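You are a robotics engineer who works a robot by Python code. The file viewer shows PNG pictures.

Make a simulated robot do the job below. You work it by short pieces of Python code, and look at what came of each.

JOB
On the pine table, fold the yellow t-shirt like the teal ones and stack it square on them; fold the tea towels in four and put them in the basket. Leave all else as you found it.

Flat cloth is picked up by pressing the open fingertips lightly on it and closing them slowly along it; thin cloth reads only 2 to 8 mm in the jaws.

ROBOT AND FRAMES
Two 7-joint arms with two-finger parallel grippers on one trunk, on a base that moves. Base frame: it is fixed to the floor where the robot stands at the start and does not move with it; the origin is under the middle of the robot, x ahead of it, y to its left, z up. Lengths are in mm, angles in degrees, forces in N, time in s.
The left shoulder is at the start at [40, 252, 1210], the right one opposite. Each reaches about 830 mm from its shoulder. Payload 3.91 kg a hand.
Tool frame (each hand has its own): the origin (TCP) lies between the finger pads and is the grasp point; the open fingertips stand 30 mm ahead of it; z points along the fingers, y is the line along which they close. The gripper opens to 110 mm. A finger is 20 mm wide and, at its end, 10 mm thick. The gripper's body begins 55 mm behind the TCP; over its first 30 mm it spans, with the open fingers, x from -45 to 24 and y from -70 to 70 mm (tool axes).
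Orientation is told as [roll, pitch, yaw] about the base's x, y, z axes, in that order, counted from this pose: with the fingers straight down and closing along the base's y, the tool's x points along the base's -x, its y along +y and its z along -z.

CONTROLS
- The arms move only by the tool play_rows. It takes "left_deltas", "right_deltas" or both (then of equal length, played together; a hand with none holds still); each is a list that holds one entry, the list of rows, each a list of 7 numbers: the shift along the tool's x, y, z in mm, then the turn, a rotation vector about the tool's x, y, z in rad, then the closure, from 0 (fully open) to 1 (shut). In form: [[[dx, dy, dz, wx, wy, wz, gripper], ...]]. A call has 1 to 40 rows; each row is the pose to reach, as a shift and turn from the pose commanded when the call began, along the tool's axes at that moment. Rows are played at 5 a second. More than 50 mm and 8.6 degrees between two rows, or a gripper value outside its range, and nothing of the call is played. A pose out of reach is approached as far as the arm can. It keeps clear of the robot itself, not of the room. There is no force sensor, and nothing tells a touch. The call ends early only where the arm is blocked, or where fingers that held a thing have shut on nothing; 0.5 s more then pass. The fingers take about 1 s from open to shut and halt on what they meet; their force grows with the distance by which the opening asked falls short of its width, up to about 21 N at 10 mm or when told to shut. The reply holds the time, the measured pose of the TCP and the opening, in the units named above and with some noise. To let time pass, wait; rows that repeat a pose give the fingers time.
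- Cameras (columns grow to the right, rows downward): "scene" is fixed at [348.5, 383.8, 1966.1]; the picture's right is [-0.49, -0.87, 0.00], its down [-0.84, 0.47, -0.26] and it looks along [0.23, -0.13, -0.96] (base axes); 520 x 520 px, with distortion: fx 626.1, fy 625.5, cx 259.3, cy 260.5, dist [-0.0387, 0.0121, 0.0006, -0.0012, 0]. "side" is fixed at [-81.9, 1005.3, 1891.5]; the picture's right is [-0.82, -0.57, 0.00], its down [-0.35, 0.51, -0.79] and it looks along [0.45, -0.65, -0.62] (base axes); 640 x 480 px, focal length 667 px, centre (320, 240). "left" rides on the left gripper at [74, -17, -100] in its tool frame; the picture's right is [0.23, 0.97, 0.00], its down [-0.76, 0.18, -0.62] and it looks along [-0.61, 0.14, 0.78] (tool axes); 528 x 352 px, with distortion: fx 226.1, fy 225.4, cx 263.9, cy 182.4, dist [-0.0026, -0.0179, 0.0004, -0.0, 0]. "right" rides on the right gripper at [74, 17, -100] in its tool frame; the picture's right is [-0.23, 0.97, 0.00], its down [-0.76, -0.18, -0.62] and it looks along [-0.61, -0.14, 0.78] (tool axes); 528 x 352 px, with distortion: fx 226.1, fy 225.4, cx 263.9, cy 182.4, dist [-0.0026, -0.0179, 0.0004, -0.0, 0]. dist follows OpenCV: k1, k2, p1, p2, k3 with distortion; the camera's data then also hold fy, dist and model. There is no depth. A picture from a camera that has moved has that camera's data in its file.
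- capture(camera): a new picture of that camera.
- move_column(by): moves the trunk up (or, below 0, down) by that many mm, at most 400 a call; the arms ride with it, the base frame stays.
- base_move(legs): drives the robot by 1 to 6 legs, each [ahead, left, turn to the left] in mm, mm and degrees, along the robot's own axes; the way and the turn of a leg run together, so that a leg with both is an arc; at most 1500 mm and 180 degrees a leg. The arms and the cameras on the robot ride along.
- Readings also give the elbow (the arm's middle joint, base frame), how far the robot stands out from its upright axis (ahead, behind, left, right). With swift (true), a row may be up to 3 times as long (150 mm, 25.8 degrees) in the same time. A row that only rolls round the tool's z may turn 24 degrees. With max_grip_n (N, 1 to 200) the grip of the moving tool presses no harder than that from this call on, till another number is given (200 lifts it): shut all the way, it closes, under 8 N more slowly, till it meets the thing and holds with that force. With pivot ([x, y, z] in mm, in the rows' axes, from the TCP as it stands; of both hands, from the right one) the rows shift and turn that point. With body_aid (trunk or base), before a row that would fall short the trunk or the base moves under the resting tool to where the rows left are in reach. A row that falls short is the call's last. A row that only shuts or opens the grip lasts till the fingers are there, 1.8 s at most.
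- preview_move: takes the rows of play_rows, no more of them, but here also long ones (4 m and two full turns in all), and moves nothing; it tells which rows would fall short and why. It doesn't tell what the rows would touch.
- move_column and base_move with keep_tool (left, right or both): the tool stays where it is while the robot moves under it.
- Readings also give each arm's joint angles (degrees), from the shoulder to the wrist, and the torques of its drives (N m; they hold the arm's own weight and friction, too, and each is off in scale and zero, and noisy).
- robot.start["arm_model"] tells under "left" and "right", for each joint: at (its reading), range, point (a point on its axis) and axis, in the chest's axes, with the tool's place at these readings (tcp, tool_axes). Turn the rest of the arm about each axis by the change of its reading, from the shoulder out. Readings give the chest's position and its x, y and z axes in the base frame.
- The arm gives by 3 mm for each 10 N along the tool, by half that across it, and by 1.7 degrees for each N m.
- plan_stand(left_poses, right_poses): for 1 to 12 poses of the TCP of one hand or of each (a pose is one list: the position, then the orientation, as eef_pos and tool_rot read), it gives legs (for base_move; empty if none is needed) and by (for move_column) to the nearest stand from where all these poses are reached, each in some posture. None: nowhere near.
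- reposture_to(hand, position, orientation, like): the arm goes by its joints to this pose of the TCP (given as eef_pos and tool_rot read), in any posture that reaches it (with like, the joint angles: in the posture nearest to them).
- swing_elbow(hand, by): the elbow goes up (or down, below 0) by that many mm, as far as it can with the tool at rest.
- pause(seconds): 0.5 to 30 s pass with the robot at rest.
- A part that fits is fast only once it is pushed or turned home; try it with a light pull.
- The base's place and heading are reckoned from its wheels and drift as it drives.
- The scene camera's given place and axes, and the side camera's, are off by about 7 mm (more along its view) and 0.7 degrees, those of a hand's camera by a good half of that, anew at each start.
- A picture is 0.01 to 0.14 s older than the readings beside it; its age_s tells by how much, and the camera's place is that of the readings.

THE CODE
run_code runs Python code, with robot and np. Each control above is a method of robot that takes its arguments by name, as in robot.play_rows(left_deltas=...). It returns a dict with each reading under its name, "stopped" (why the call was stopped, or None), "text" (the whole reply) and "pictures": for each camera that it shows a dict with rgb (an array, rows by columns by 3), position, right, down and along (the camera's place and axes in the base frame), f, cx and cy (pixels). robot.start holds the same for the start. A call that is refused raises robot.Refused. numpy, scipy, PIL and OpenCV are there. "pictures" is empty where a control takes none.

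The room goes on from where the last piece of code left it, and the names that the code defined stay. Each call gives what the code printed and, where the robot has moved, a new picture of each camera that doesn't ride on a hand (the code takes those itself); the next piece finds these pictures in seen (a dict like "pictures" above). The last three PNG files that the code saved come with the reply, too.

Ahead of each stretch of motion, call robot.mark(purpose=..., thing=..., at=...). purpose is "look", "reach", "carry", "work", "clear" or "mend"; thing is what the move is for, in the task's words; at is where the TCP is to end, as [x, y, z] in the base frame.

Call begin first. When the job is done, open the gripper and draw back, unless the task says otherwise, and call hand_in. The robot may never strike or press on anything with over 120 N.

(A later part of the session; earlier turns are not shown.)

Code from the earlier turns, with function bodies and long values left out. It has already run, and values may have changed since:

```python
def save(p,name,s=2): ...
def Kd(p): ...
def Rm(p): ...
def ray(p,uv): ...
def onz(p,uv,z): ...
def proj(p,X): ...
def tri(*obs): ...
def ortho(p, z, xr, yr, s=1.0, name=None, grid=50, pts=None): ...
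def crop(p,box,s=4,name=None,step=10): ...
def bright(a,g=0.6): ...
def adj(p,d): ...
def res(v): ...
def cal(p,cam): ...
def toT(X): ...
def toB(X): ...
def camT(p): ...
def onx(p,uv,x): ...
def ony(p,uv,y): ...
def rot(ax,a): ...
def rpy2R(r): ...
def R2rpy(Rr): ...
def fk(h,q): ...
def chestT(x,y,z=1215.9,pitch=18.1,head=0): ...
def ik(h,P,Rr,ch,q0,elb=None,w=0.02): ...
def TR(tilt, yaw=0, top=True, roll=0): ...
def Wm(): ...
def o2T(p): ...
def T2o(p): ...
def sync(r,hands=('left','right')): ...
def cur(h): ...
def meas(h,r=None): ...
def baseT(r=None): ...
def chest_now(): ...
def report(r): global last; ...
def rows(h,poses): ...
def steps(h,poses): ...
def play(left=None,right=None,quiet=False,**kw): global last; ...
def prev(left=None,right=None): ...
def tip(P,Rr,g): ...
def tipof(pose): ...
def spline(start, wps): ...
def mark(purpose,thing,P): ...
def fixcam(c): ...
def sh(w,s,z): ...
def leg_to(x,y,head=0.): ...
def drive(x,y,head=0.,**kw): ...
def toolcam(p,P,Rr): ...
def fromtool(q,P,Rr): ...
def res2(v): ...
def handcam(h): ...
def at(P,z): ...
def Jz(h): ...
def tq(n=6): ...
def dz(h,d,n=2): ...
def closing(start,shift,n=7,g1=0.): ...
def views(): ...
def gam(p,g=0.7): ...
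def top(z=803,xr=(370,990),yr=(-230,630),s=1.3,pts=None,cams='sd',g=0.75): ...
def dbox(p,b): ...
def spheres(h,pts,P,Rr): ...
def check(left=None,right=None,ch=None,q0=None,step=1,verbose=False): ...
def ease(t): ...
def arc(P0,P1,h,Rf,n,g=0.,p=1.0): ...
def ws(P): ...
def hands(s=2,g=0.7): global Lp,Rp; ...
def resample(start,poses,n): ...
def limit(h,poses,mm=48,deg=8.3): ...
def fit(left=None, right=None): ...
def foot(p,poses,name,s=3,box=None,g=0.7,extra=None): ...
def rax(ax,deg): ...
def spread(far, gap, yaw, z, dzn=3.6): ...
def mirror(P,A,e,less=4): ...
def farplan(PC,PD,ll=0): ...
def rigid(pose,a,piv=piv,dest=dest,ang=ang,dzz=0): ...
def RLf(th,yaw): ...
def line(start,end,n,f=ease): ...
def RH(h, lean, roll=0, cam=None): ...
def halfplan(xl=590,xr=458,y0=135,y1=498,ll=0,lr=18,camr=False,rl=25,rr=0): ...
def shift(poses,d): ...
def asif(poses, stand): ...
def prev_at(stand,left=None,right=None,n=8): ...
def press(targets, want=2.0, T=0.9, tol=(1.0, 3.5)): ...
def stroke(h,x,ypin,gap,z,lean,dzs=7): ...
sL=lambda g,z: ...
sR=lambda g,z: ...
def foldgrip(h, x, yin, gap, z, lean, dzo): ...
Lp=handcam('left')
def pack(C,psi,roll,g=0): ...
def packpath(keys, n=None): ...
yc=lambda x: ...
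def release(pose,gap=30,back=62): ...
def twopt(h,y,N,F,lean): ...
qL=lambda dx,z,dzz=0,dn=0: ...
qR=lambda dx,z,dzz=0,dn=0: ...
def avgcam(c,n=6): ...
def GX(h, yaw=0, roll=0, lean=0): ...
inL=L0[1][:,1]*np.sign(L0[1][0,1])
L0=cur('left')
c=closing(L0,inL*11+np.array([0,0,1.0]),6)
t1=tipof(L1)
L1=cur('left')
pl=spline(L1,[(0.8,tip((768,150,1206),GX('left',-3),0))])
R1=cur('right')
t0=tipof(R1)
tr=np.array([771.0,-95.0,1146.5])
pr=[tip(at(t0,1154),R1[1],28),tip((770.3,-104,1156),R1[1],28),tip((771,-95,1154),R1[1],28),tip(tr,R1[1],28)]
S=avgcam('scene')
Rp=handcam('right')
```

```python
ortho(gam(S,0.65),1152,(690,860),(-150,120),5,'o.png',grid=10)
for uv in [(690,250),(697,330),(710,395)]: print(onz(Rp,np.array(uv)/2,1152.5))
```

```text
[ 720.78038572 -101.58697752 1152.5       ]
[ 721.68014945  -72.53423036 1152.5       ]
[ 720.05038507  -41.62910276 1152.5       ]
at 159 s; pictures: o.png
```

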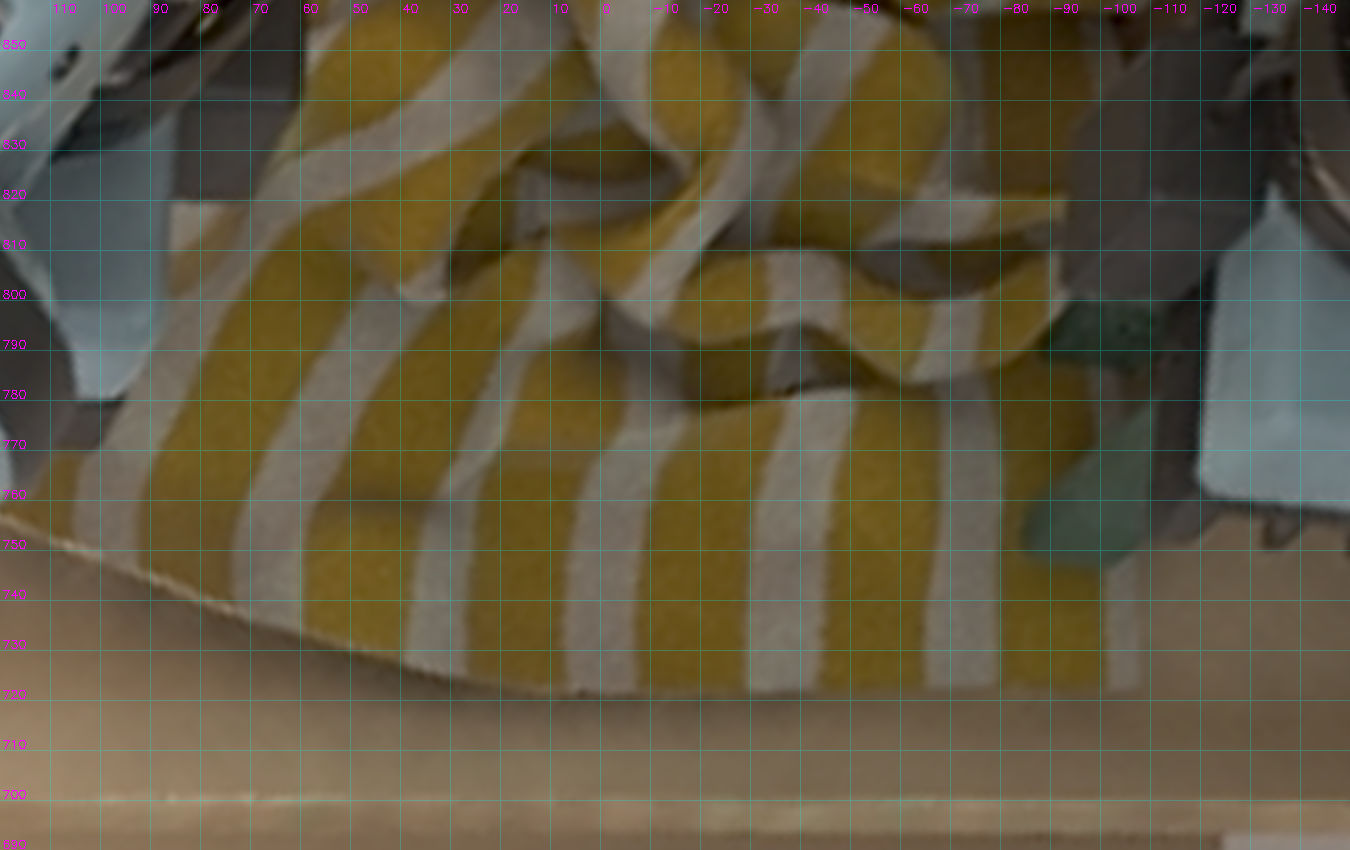

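```python
R1=cur('right'); t0=tipof(R1)
tr=np.array([741.5,-88.0,1146.7]); Rr=GX('right',0)
mark('mend','tea towel (yellow stripes)',tr+[0,0,30])
pr=[tip(at(t0,1155),R1[1],28),tip((757,-92,1157),GX('right',-3),28),tip(at(tr,1155),Rr,28),tip(tr,Rr,28)]
r=play(right=pr)
S=avgcam('scene'); ortho(gam(S,0.65),1152,(690,860),(-150,120),5,'o.png',grid=10); Rp=handcam('right'); foot(Rp,[meas('right')],'r.png',s=2)
```

```text
t 159.8 stopped None base [182.2  -8.   -0.3] chest z 1217.0
  left tip [ 768.1  148.7 1205.7] err [ 0.1 -1.3 -0.3] ang 0.1 gap 1.7 elb [ 528.  317. 1328.] q [ 129   18  -89   56  103 -107  -52] tq [19.32, -0.33, 5.25, -1.18, -0.07, 0.03, 0.1]
  right tip [ 741.2  -88.7 1149.2] err [-0.4 -0.7  2.5] ang 0.2 gap 28.6 elb [ 539. -314. 1306.] q [ 125   14  -90   67  103 -100  -36] tq [16.02, 1.25, 7.21, -0.42, -0.09, -0.31, -0.34]
at 160 s; pictures: scene, side, o.png, r.png
```

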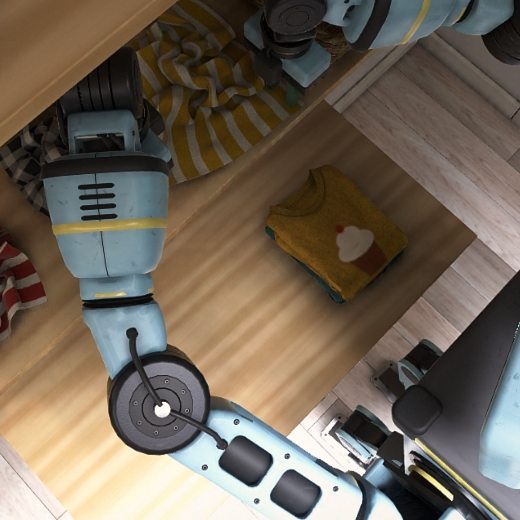

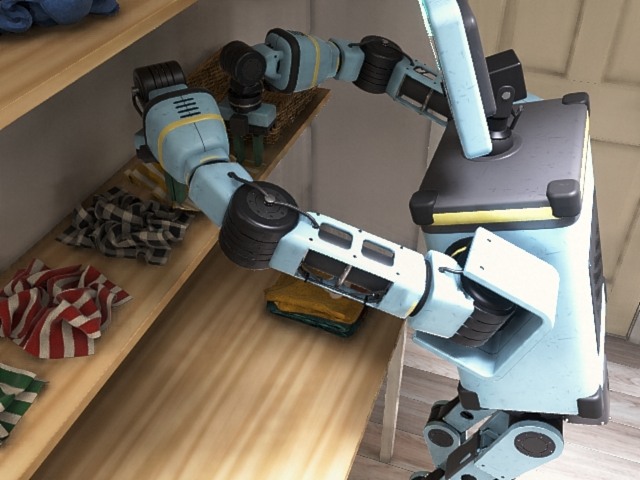

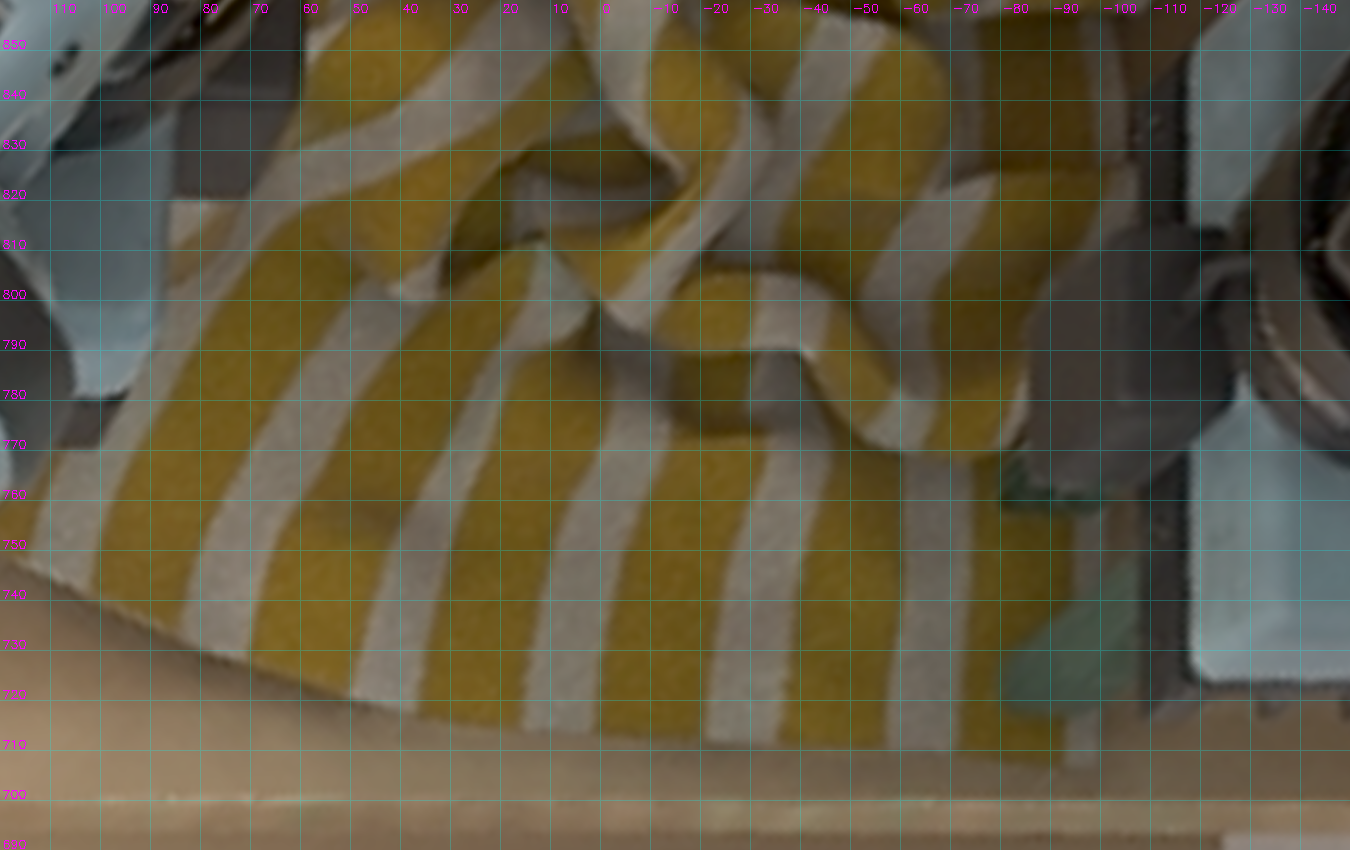

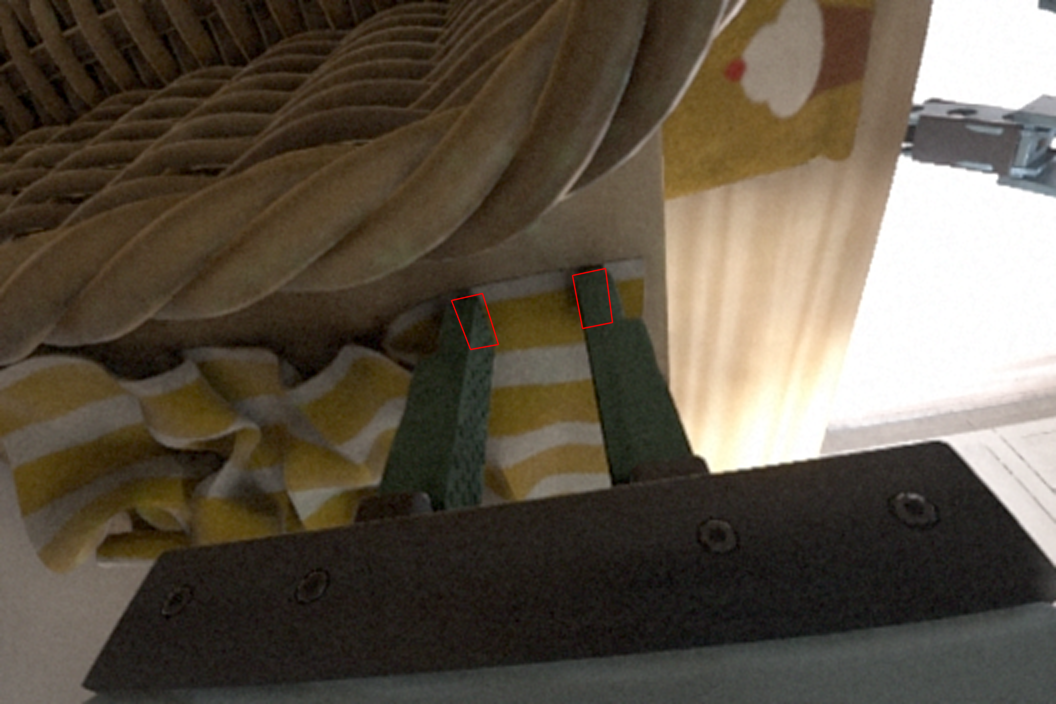

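```python
R1=cur('right')
mark('reach','tea towel (yellow stripes)',tipof(R1)+[8,0,30])
c=closing(R1,np.array([8,0,0.5]),6)
r=play(right=c+[c[-1]])
def pair(x,yc,z,w,roll,dr=0,yaw=0):
    # both hands on a towel edge, side by side; dr: right hand that much farther along the fingers
    Rl=GX('left',yaw,roll); Rr=GX('right',yaw,roll); e=rot('z',yaw)@np.array([0,1,0.])
    c=np.array([x,yc,z],float)
    return tip(c+e*w/2,Rl,0),tip(c-e*w/2+np.array(dr)*np.array([0,0,-1.]) if np.isscalar(dr) else c-e*w/2+dr,Rr,0)
W=[(1.0,pair(725,26,1235,250,8,10)),(1.0,pair(640,26,1320,258,25,14)),(1.4,pair(545,30,1345,260,35,14))]
pl=spline(cur('left'),[(t,p[0]) for t,p in W]); pr=spline(cur('right'),[(t,p[1]) for t,p in W])
P=fit(pl,pr); o=check(**P); prev(**P)
print({h:[ (j['range']) for j in robot.start['arm_model'][h]['joints']] if 'joints' in robot.start['arm_model'][h] else robot.start['arm_model'][h].keys() for h in ('left','right')})
```

```text
t 161.3 stopped None base [182.2  -8.   -0.3] chest z 1216.9
  left tip [ 767.9  148.6 1205.6] err [-0.1 -1.5 -0.4] ang 0.1 gap 1.7 elb [ 528.  317. 1328.] q [ 129   18  -89   56  103 -107  -52] tq [19.66, 0.11, 5.44, -1.03, -0.05, 0.01, 0.12]
  right tip [ 748.2  -88.3 1149.1] err [-1.4 -0.4  1.9] ang 0.3 gap 0.0 elb [ 539. -307. 1305.] q [ 124   13  -90   64  103 -100  -38] tq [16.76, 0.15, 7.28, -0.58, -0.17, -0.01, -0.26]
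left ikerr 0.0 {'shelf': (129, 'body', 0), 'upper': (47, 'wrist', 6), 'wall': (135, 'body', 0), 'table': (384, 'upper', 16), 'basket': (258, 'body', 0)} qmin [ 129.   19.  -89.   58.  102. -107.  -51.] qmax [ 153.   42.  -74.  118.  108. -104.  -10.]
right ikerr 0.0 {'shelf': (74, 'body', 0), 'upper': (50, 'wrist', 6), 'wall': (152, 'body', 0), 'table': (383, 'upper', 0), 'basket': (12, 'cam', 0)} qmin [ 125.   13.  -90.   64.  101. -103.  -38.] qmax [ 152.   29.  -76.  116.  106. -101.   -1.]
arm-arm (136, 'wrist', 'wrist', 0)
left rows 17 max step [29.6  4. ]
right rows 17 max step [28.3  4. ]
right hand would fall short: row 14, 15, 16, 17 (row 14: the arm would meet the robot's body; short by 5.0 mm and 1.0 degrees; no clear posture reaches the last pose from here; it does with the base 71.0 mm ahead and 71.0 to the left; it does with the tool turned by [-8.0, 29.0, 0.0] degrees about the base axes; with body_aid the robot looks for a place from which the rows are in reach)
{'left': dict_keys(['at', 'range', 'point', 'axis', 'slides', 'tcp', 'tool_axes']), 'right': dict_keys(['at', 'range', 'point', 'axis', 'slides', 'tcp', 'tool_axes'])}
at 161 s; pictures: scene, side
```

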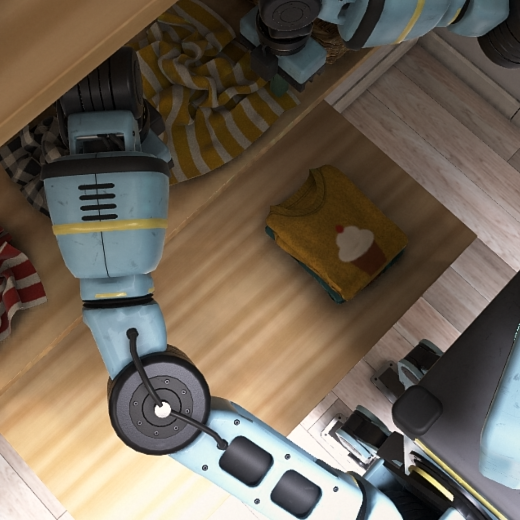

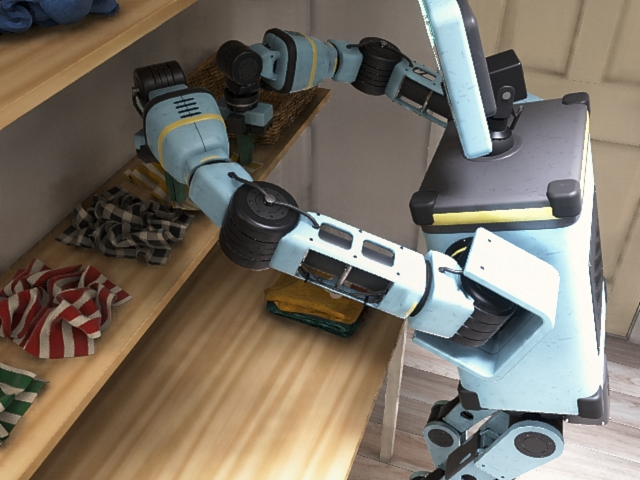

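```python
Rp=handcam('right'); crop(gam(Rp,0.7),(160,90,380,260),5,'r.png')
S=avgcam('scene'); ortho(gam(S,0.65),1152,(690,860),(-150,120),5,'o.png',grid=10)
for i in range(3):
    r=robot.capture(camera='right'); print(r.get('right_finger_gap'),r.get('left_finger_gap'))
```

```text
None None
None None
None None
at 161 s; pictures: r.png, o.png
```

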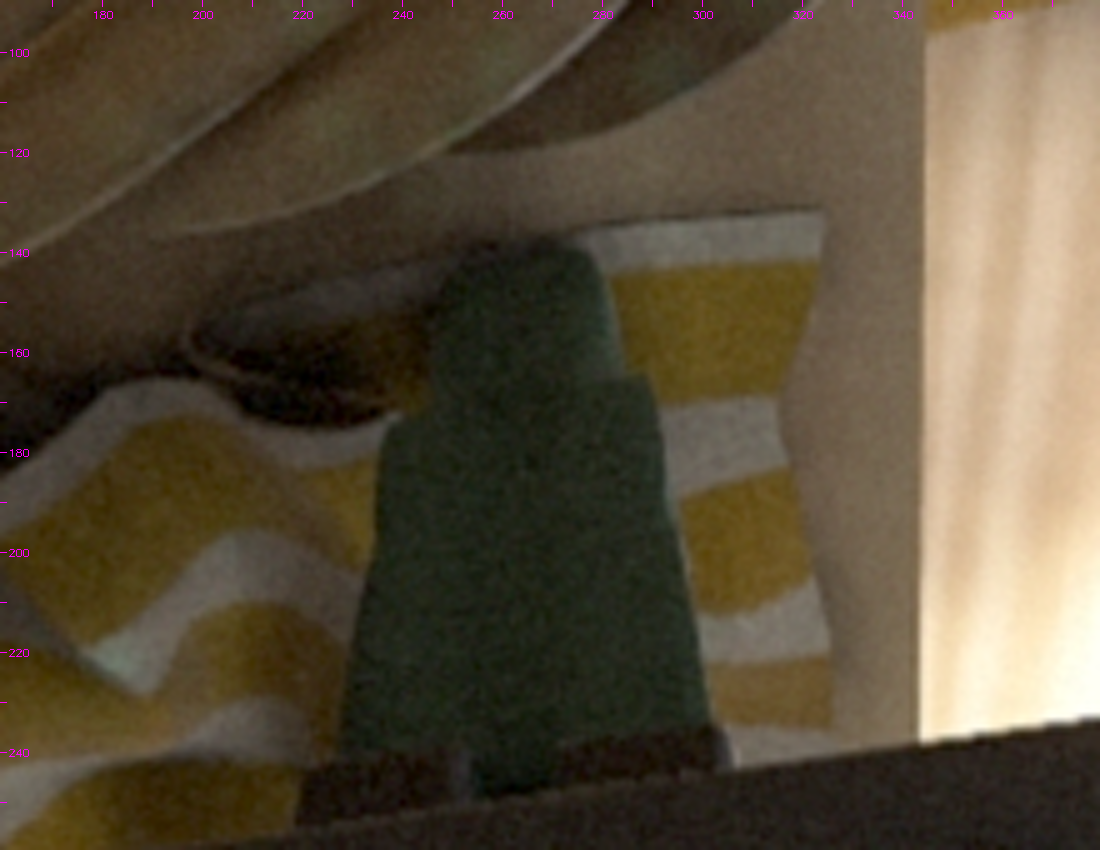

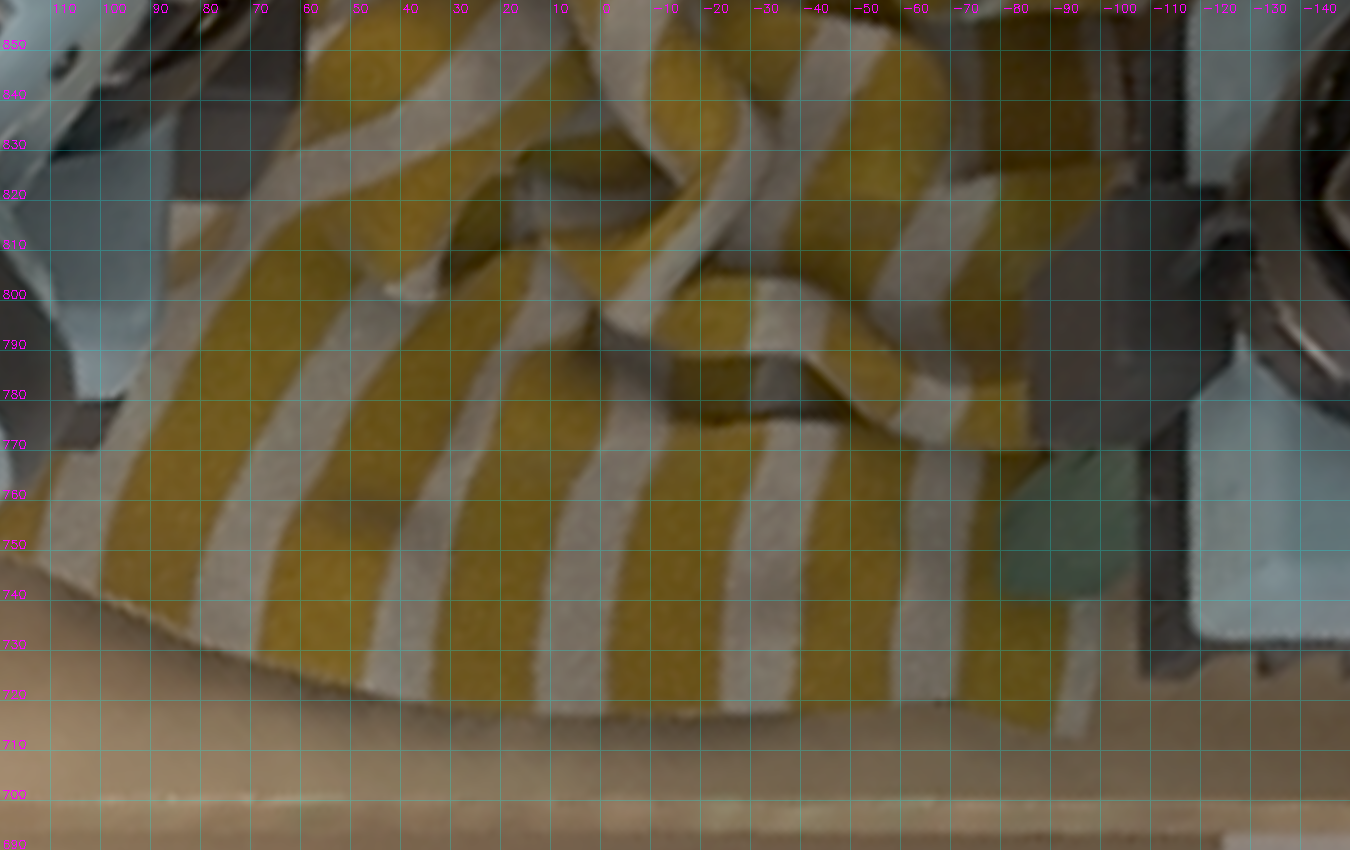

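```python
R1=cur('right'); t0=tipof(R1); Rr=R1[1]
tr=np.array([737.0,-84.0,1146.0])
mark('mend','tea towel (yellow stripes)',tr+[0,0,30])
pr=[tip(at(t0,1155),Rr,0),tip((745,-87,1158),Rr,14),tip((739,-85,1158),Rr,28),tip(at(tr,1157),Rr,34),tip(at(tr,1153),Rr,34),tip(tr,Rr,34)]
r=play(right=pr)
S=avgcam('scene'); ortho(gam(S,0.65),1152,(690,860),(-150,120),5,'o.png',grid=10); Rp=handcam('right'); foot(Rp,[meas('right')],'r.png',s=5,box=(160,90,380,260))
```

```text
t 162.9 stopped None base [182.2  -8.   -0.3] chest z 1217.0
  left tip [ 768.   148.6 1205.7] err [-0.  -1.5 -0.3] ang 0.1 gap 1.7 elb [ 528.  317. 1328.] q [ 129   18  -89   56  103 -107  -52] tq [19.29, -0.15, 5.24, -1.05, -0.05, 0.07, 0.11]
  right tip [ 736.9  -84.6 1149. ] err [-0.3 -0.7  3. ] ang 0.5 gap 34.3 elb [ 538. -313. 1305.] q [ 124   14  -89   68  103 -100  -35] tq [14.96, 0.73, 6.88, -0.19, 0.11, -0.15, -0.34]
at 163 s; pictures: scene, side, o.png, r.png
```

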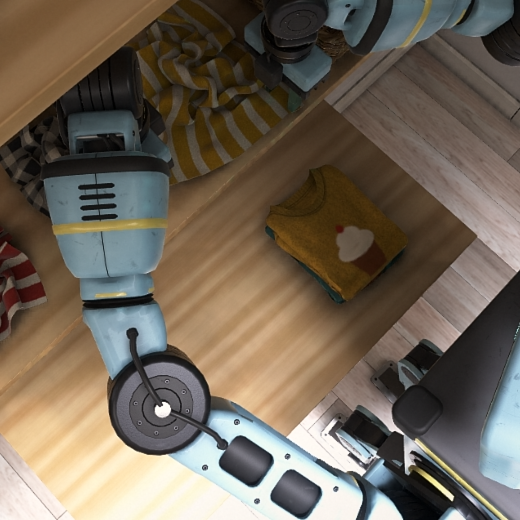

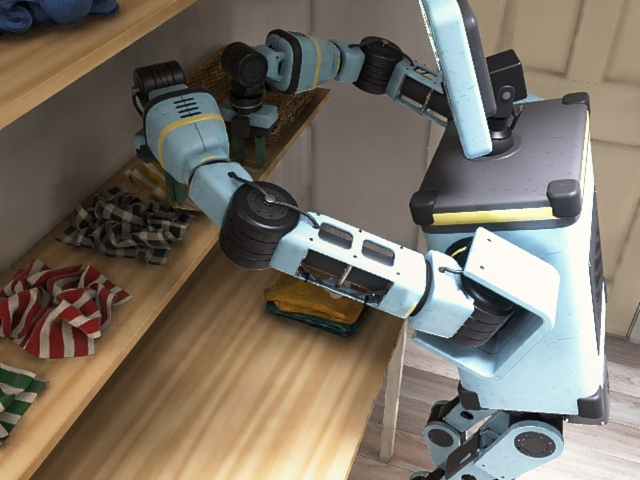

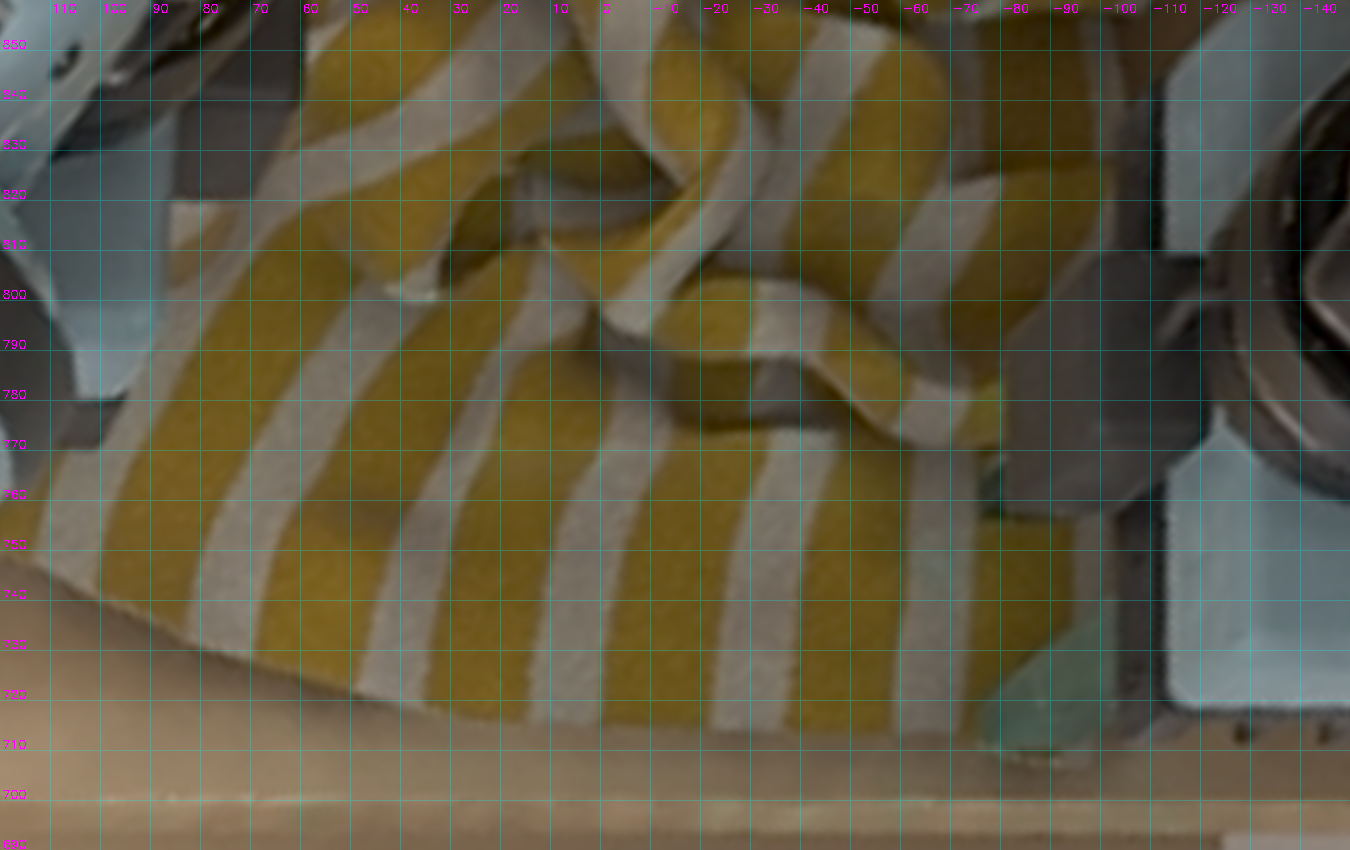

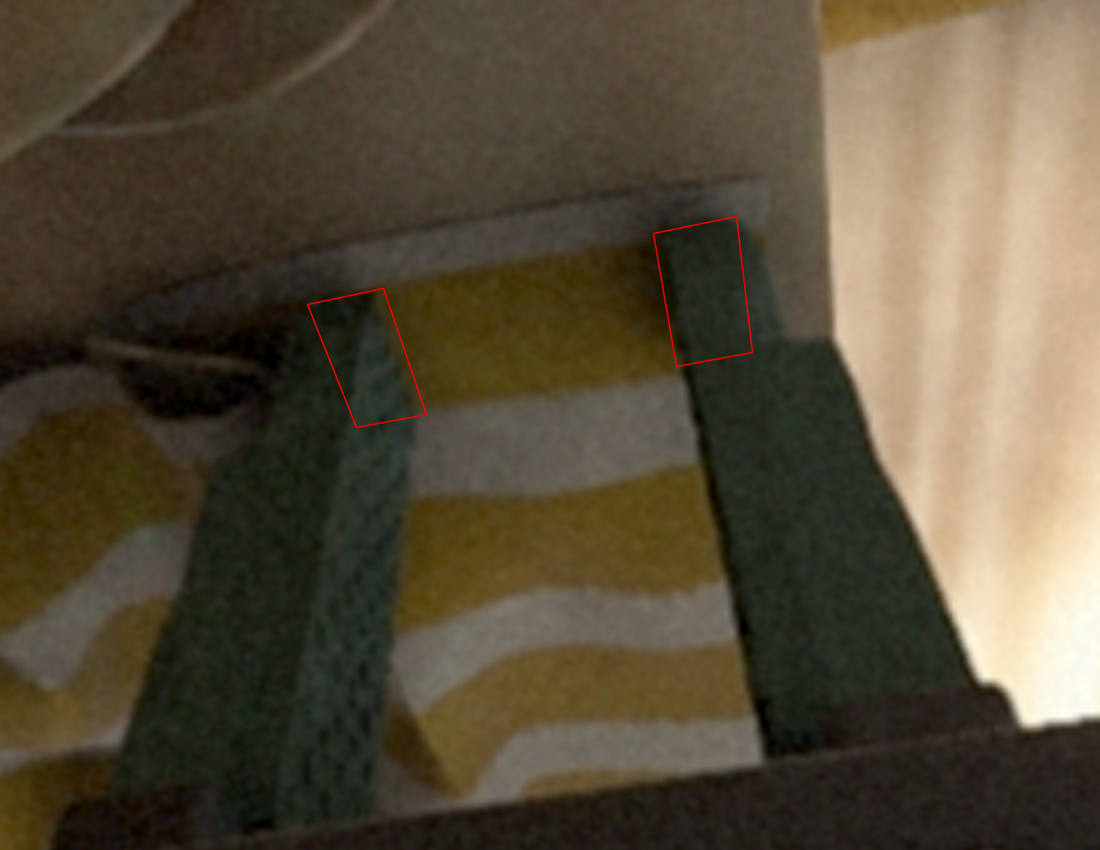

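```python
R1=cur('right'); t0=tipof(R1); Rr=R1[1]
tr=np.array([728.5,-84.0,1146.2])
pr=[tip(at(t0,1153),Rr,34),tip(at(tr,1154),Rr,34),tip(tr,Rr,34)]
r=play(right=pr)
Rp=handcam('right'); foot(Rp,[meas('right')],'r.png',s=5,box=(160,90,380,260))
```

```text
t 163.8 stopped None base [182.2  -8.   -0.3] chest z 1217.0
  left tip [ 768.   148.6 1205.9] err [-0.  -1.5 -0.1] ang 0.2 gap 1.7 elb [ 528.  317. 1328.] q [ 129   18  -89   56  103 -107  -52] tq [19.25, 0.0, 5.15, -1.12, -0.08, 0.05, 0.09]
  right tip [ 727.8  -84.6 1148.9] err [-0.9 -0.7  2.7] ang 0.4 gap 34.3 elb [ 537. -320. 1304.] q [ 124   16  -88   71  103 -101  -34] tq [15.11, 0.17, 6.96, -0.12, -0.13, -0.06, -0.25]
at 164 s; pictures: scene, side, r.png
```

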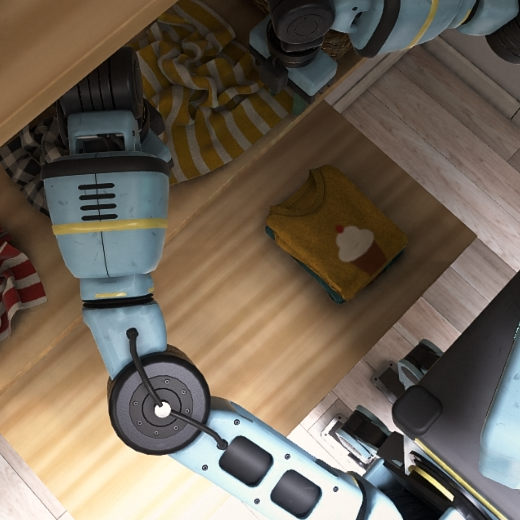

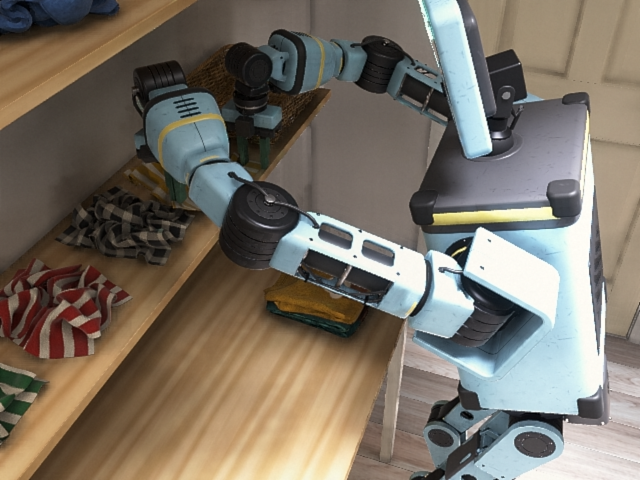

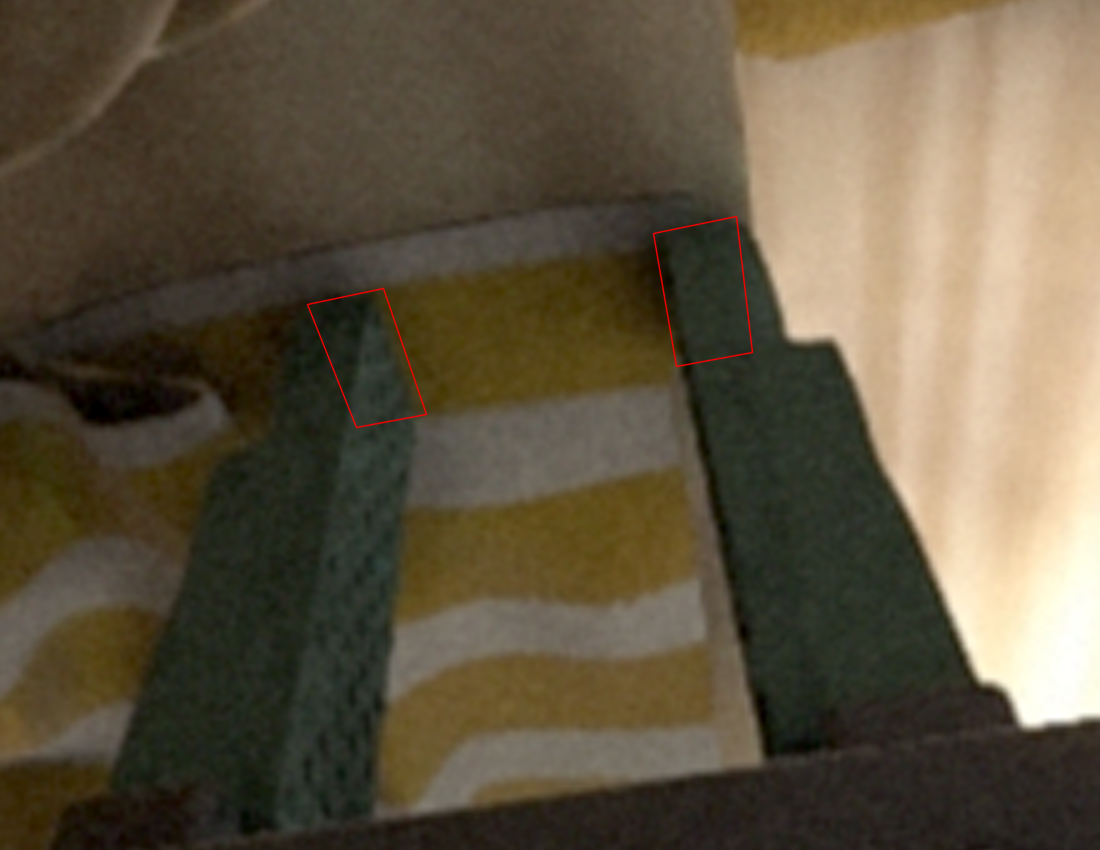

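```python
R1=cur('right')
c=closing(R1,np.array([13,0,0.3]),7)
r=play(right=c+[c[-1]])
Rp=handcam('right'); crop(gam(Rp,0.7),(160,90,380,260),5,'r.png')
```

```text
t 165.8 stopped None base [182.2  -8.   -0.3] chest z 1216.9
  left tip [ 767.7  148.6 1205.7] err [-0.3 -1.5 -0.3] ang 0.2 gap 1.7 elb [ 528.  317. 1328.] q [ 129   18  -89   56  103 -107  -52] tq [19.84, 0.05, 5.34, -1.04, -0.05, 0.0, 0.14]
  right tip [ 740.5  -84.5 1149.1] err [-1.  -0.4  2.6] ang 0.3 gap 2.4 elb [ 540. -309. 1303.] q [ 124   14  -88   66  102 -101  -36] tq [15.49, 0.42, 6.58, -0.6, -0.3, 0.01, -0.35]
at 166 s; pictures: scene, side, r.png
```

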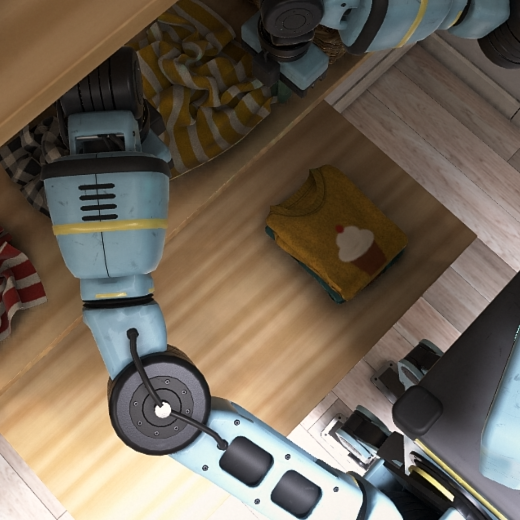

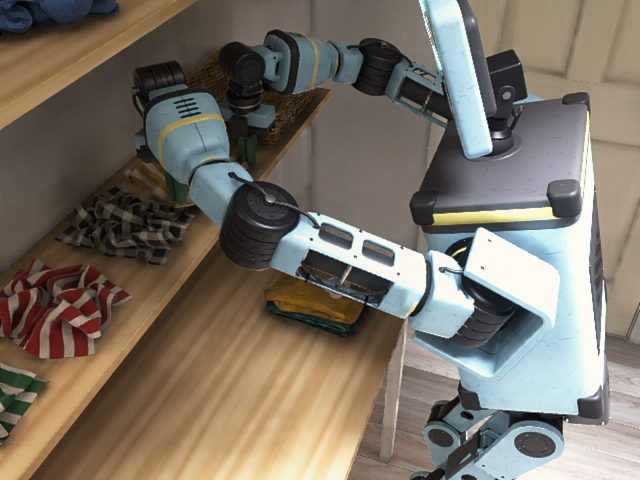

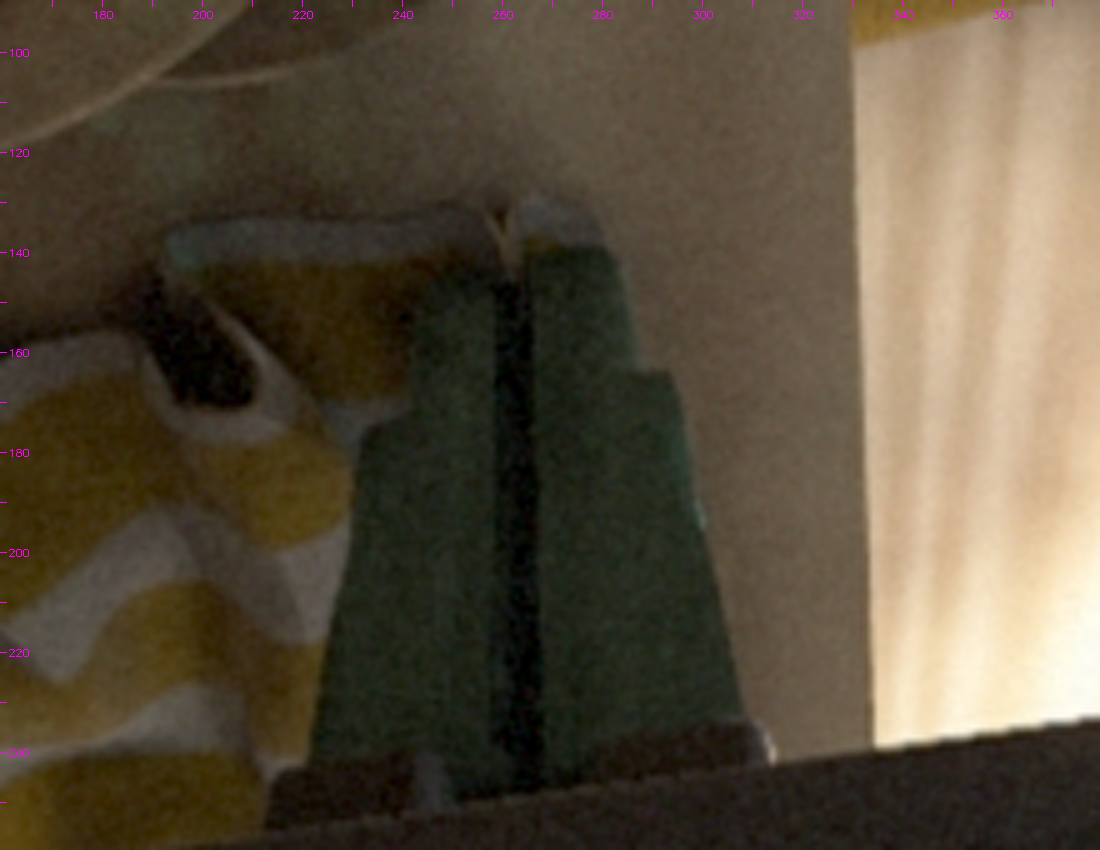

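```python
for xe,ze,ro in [(545,1335,8),(560,1335,15),(520,1330,0)]:
    W=[(1.0,pair(722,26,1232,248,5)),(1.0,pair(640,22,1305,254,12)),(1.2,pair(xe,20,ze,256,ro))]
    pl=spline(cur('left'),[(t,p[0]) for t,p in W]); pr=spline(cur('right'),[(t,p[1]) for t,p in W])
    P=fit(pl,pr); o=check(**P); prev(**P)
print(robot.start['arm_model']['left']['range'])
```

```text
left ikerr 0.0 {'shelf': (129, 'body', 0), 'upper': (36, 'wrist', 7), 'wall': (135, 'body', 0), 'table': (384, 'upper', 15), 'basket': (258, 'body', 0)} qmin [ 129.   18.  -89.   58.  103. -114.  -51.] qmax [ 148.   34.  -77.  100.  124. -106.  -14.]
right ikerr 0.0 {'shelf': (75, 'body', 0), 'upper': (31, 'wrist', 6), 'wall': (159, 'body', 0), 'table': (383, 'upper', 0), 'basket': (12, 'cam', 0)} qmin [ 124.   14.  -88.   66.  102. -113.  -36.] qmax [ 146.   26.  -75.   96.  123. -101.  -10.]
arm-arm (133, 'wrist', 'wrist', 0)
left rows 16 max step [25.6  1.5]
right rows 16 max step [25.4  1.6]
every row is in reach
left ikerr 0.0 {'shelf': (129, 'body', 0), 'upper': (37, 'wrist', 7), 'wall': (135, 'body', 0), 'table': (384, 'upper', 15), 'basket': (258, 'body', 0)} qmin [ 129.   18.  -89.   58.  103. -111.  -51.] qmax [ 148.   35.  -77.  102.  118. -106.  -15.]
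right ikerr 0.0 {'shelf': (75, 'body', 0), 'upper': (32, 'wrist', 6), 'wall': (159, 'body', 0), 'table': (383, 'upper', 0), 'basket': (12, 'cam', 0)} qmin [ 124.   14.  -88.   66.  102. -110.  -36.] qmax [ 147.   27.  -75.   99.  117. -101.  -11.]
arm-arm (133, 'wrist', 'wrist', 0)
left rows 16 max step [25.9  1.6]
right rows 16 max step [25.6  1.6]
every row is in reach
left ikerr 0.0 {'shelf': (129, 'body', 0), 'upper': (33, 'wrist', 7), 'wall': (135, 'body', 0), 'table': (384, 'upper', 15), 'basket': (258, 'body', 0)} qmin [ 129.   18.  -89.   58.  103. -115.  -51.] qmax [ 148.   34.  -78.   99.  132. -106.  -12.]
right ikerr 0.0 {'shelf': (75, 'body', 0), 'upper': (29, 'wrist', 7), 'wall': (159, 'body', 0), 'table': (383, 'upper', 0), 'basket': (12, 'cam', 0)} qmin [ 124.   14.  -88.   66.  102. -114.  -36.] qmax [ 146.   26.  -75.   95.  130. -101.   -7.]
arm-arm (133, 'wrist', 'wrist', 0)
left rows 16 max step [25.6  2.7]
right rows 16 max step [25.6  2.7]
every row is in reach
[[-66.0, 170.0], [-23.0, 147.0], [-147.0, 147.0], [2.0, 144.0], [-164.0, 164.0], [-115.0, 115.0], [-172.0, 172.0]]
at 166 s; pictures: scene, side
```

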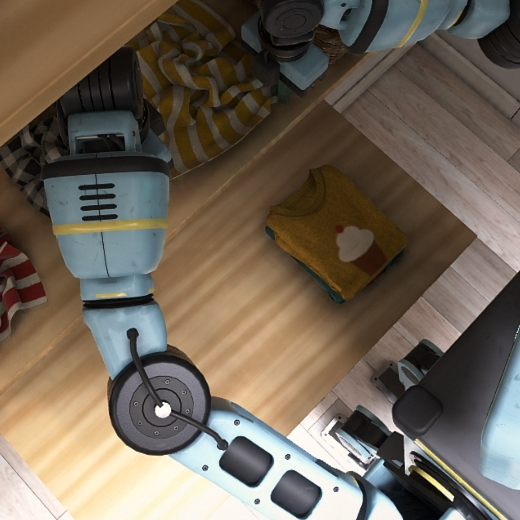

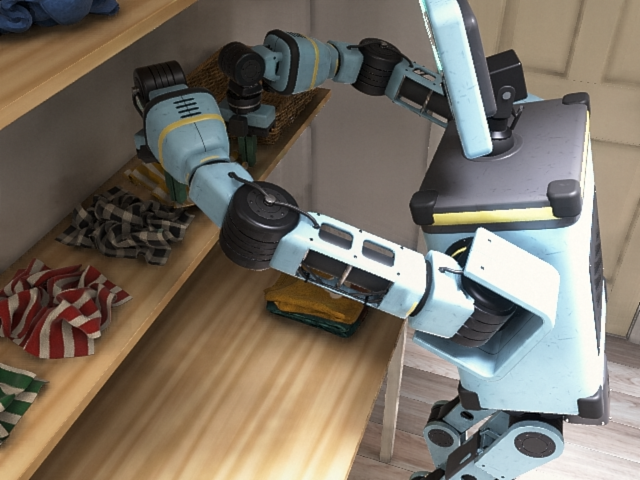

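```python
W=[(1.0,pair(720,26,1230,248,6)),(1.0,pair(635,22,1300,254,13)),(1.2,pair(545,20,1335,256,10))]
pl=spline(cur('left'),[(t,p[0]) for t,p in W]); pr=spline(cur('right'),[(t,p[1]) for t,p in W])
mark('carry','tea towel (yellow stripes)',[545,20,1365])
r=play(**fit(pl,pr)); hands(2,0.7)
```

```text
t 169.4 stopped None base [182.2  -8.   -0.3] chest z 1216.6
  left tip [ 545.3  145.9 1334.6] err [ 0.3 -2.  -0.4] ang 0.3 gap 1.7 elb [ 434.  411. 1411.] q [ 151   35  -80  101  124 -111  -15] tq [12.12, -0.26, 4.55, -4.17, -0.26, -0.75, 0.07]
  right tip [ 544.6 -107.9 1334.8] err [-0.4  0.  -0.2] ang 0.3 gap 2.4 elb [ 447. -384. 1424.] q [ 151   27  -80   97  124 -109  -12] tq [11.55, 1.78, 6.97, -3.24, -0.25, -0.93, -0.24]
at 170 s; pictures: scene, side, l.png, r.png
```

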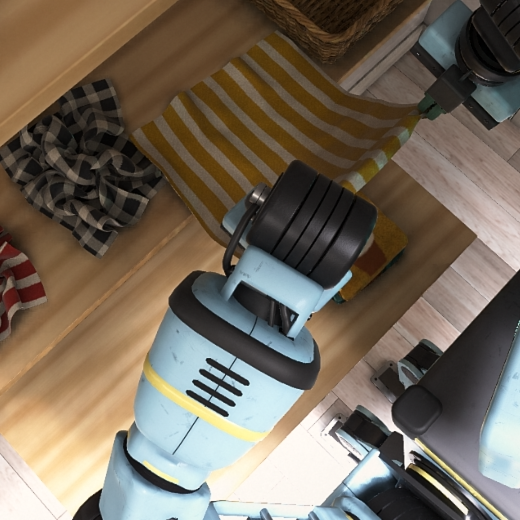

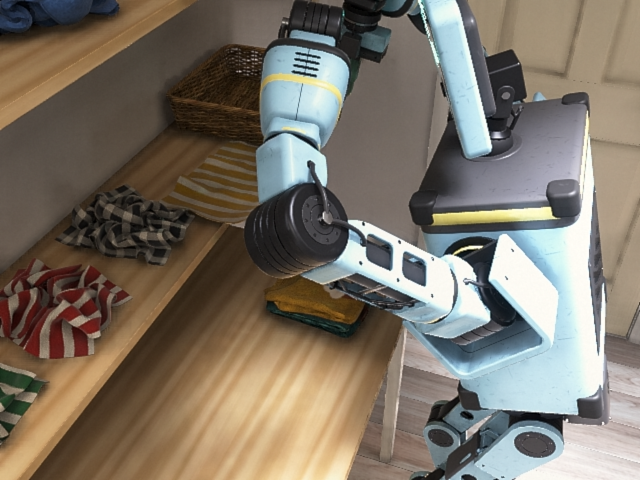

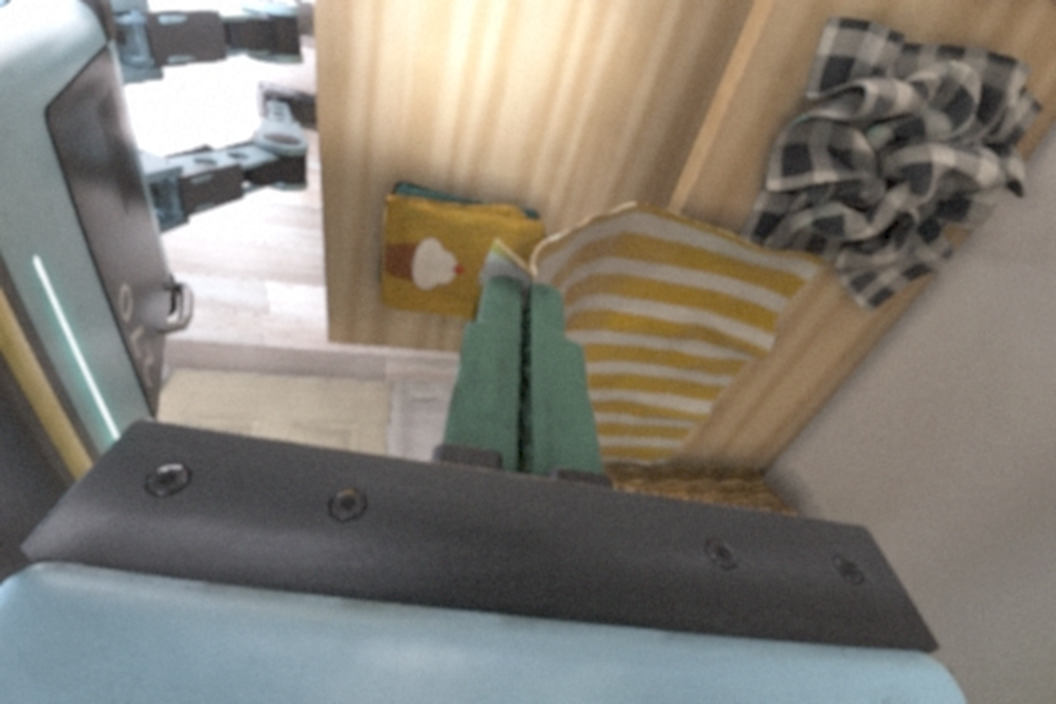

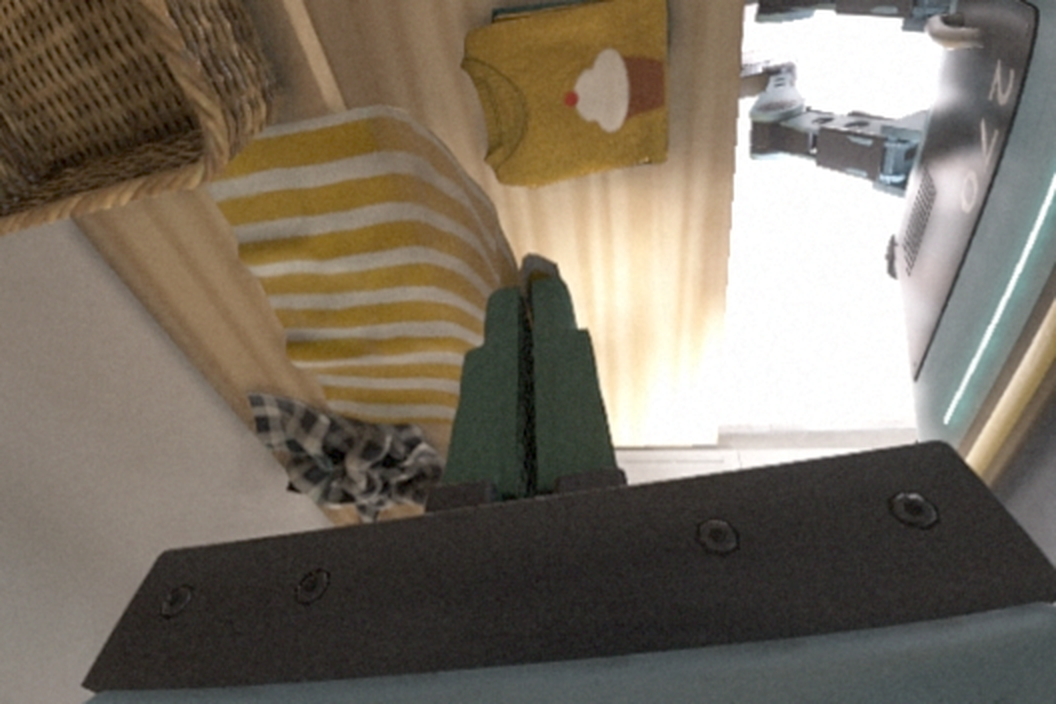

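```python
S=avgcam('scene'); D=avgcam('side')
ortho(gam(S,0.65),1152,(600,980),(-200,300),2.5,'o.png',grid=20)
for uv in [(131.5,134),(277.5,30.5)]: print(onz(S,uv,1152.5))
print(onz(Lp,(828/2,262/2),1152.5), onz(Rp,(208/2,186/2),1152.5))
crop(gam(D,0.8),(130,110,290,250),6,'d.png')
```

```text
[ 847.74933621  109.89257628 1152.5       ]
[ 820.12634214 -159.76424684 1152.5       ]
[ 861.29266748  108.83058498 1152.5       ] [ 825.1609593 -132.3288484 1152.5      ]
at 170 s; pictures: o.png, d.png
```

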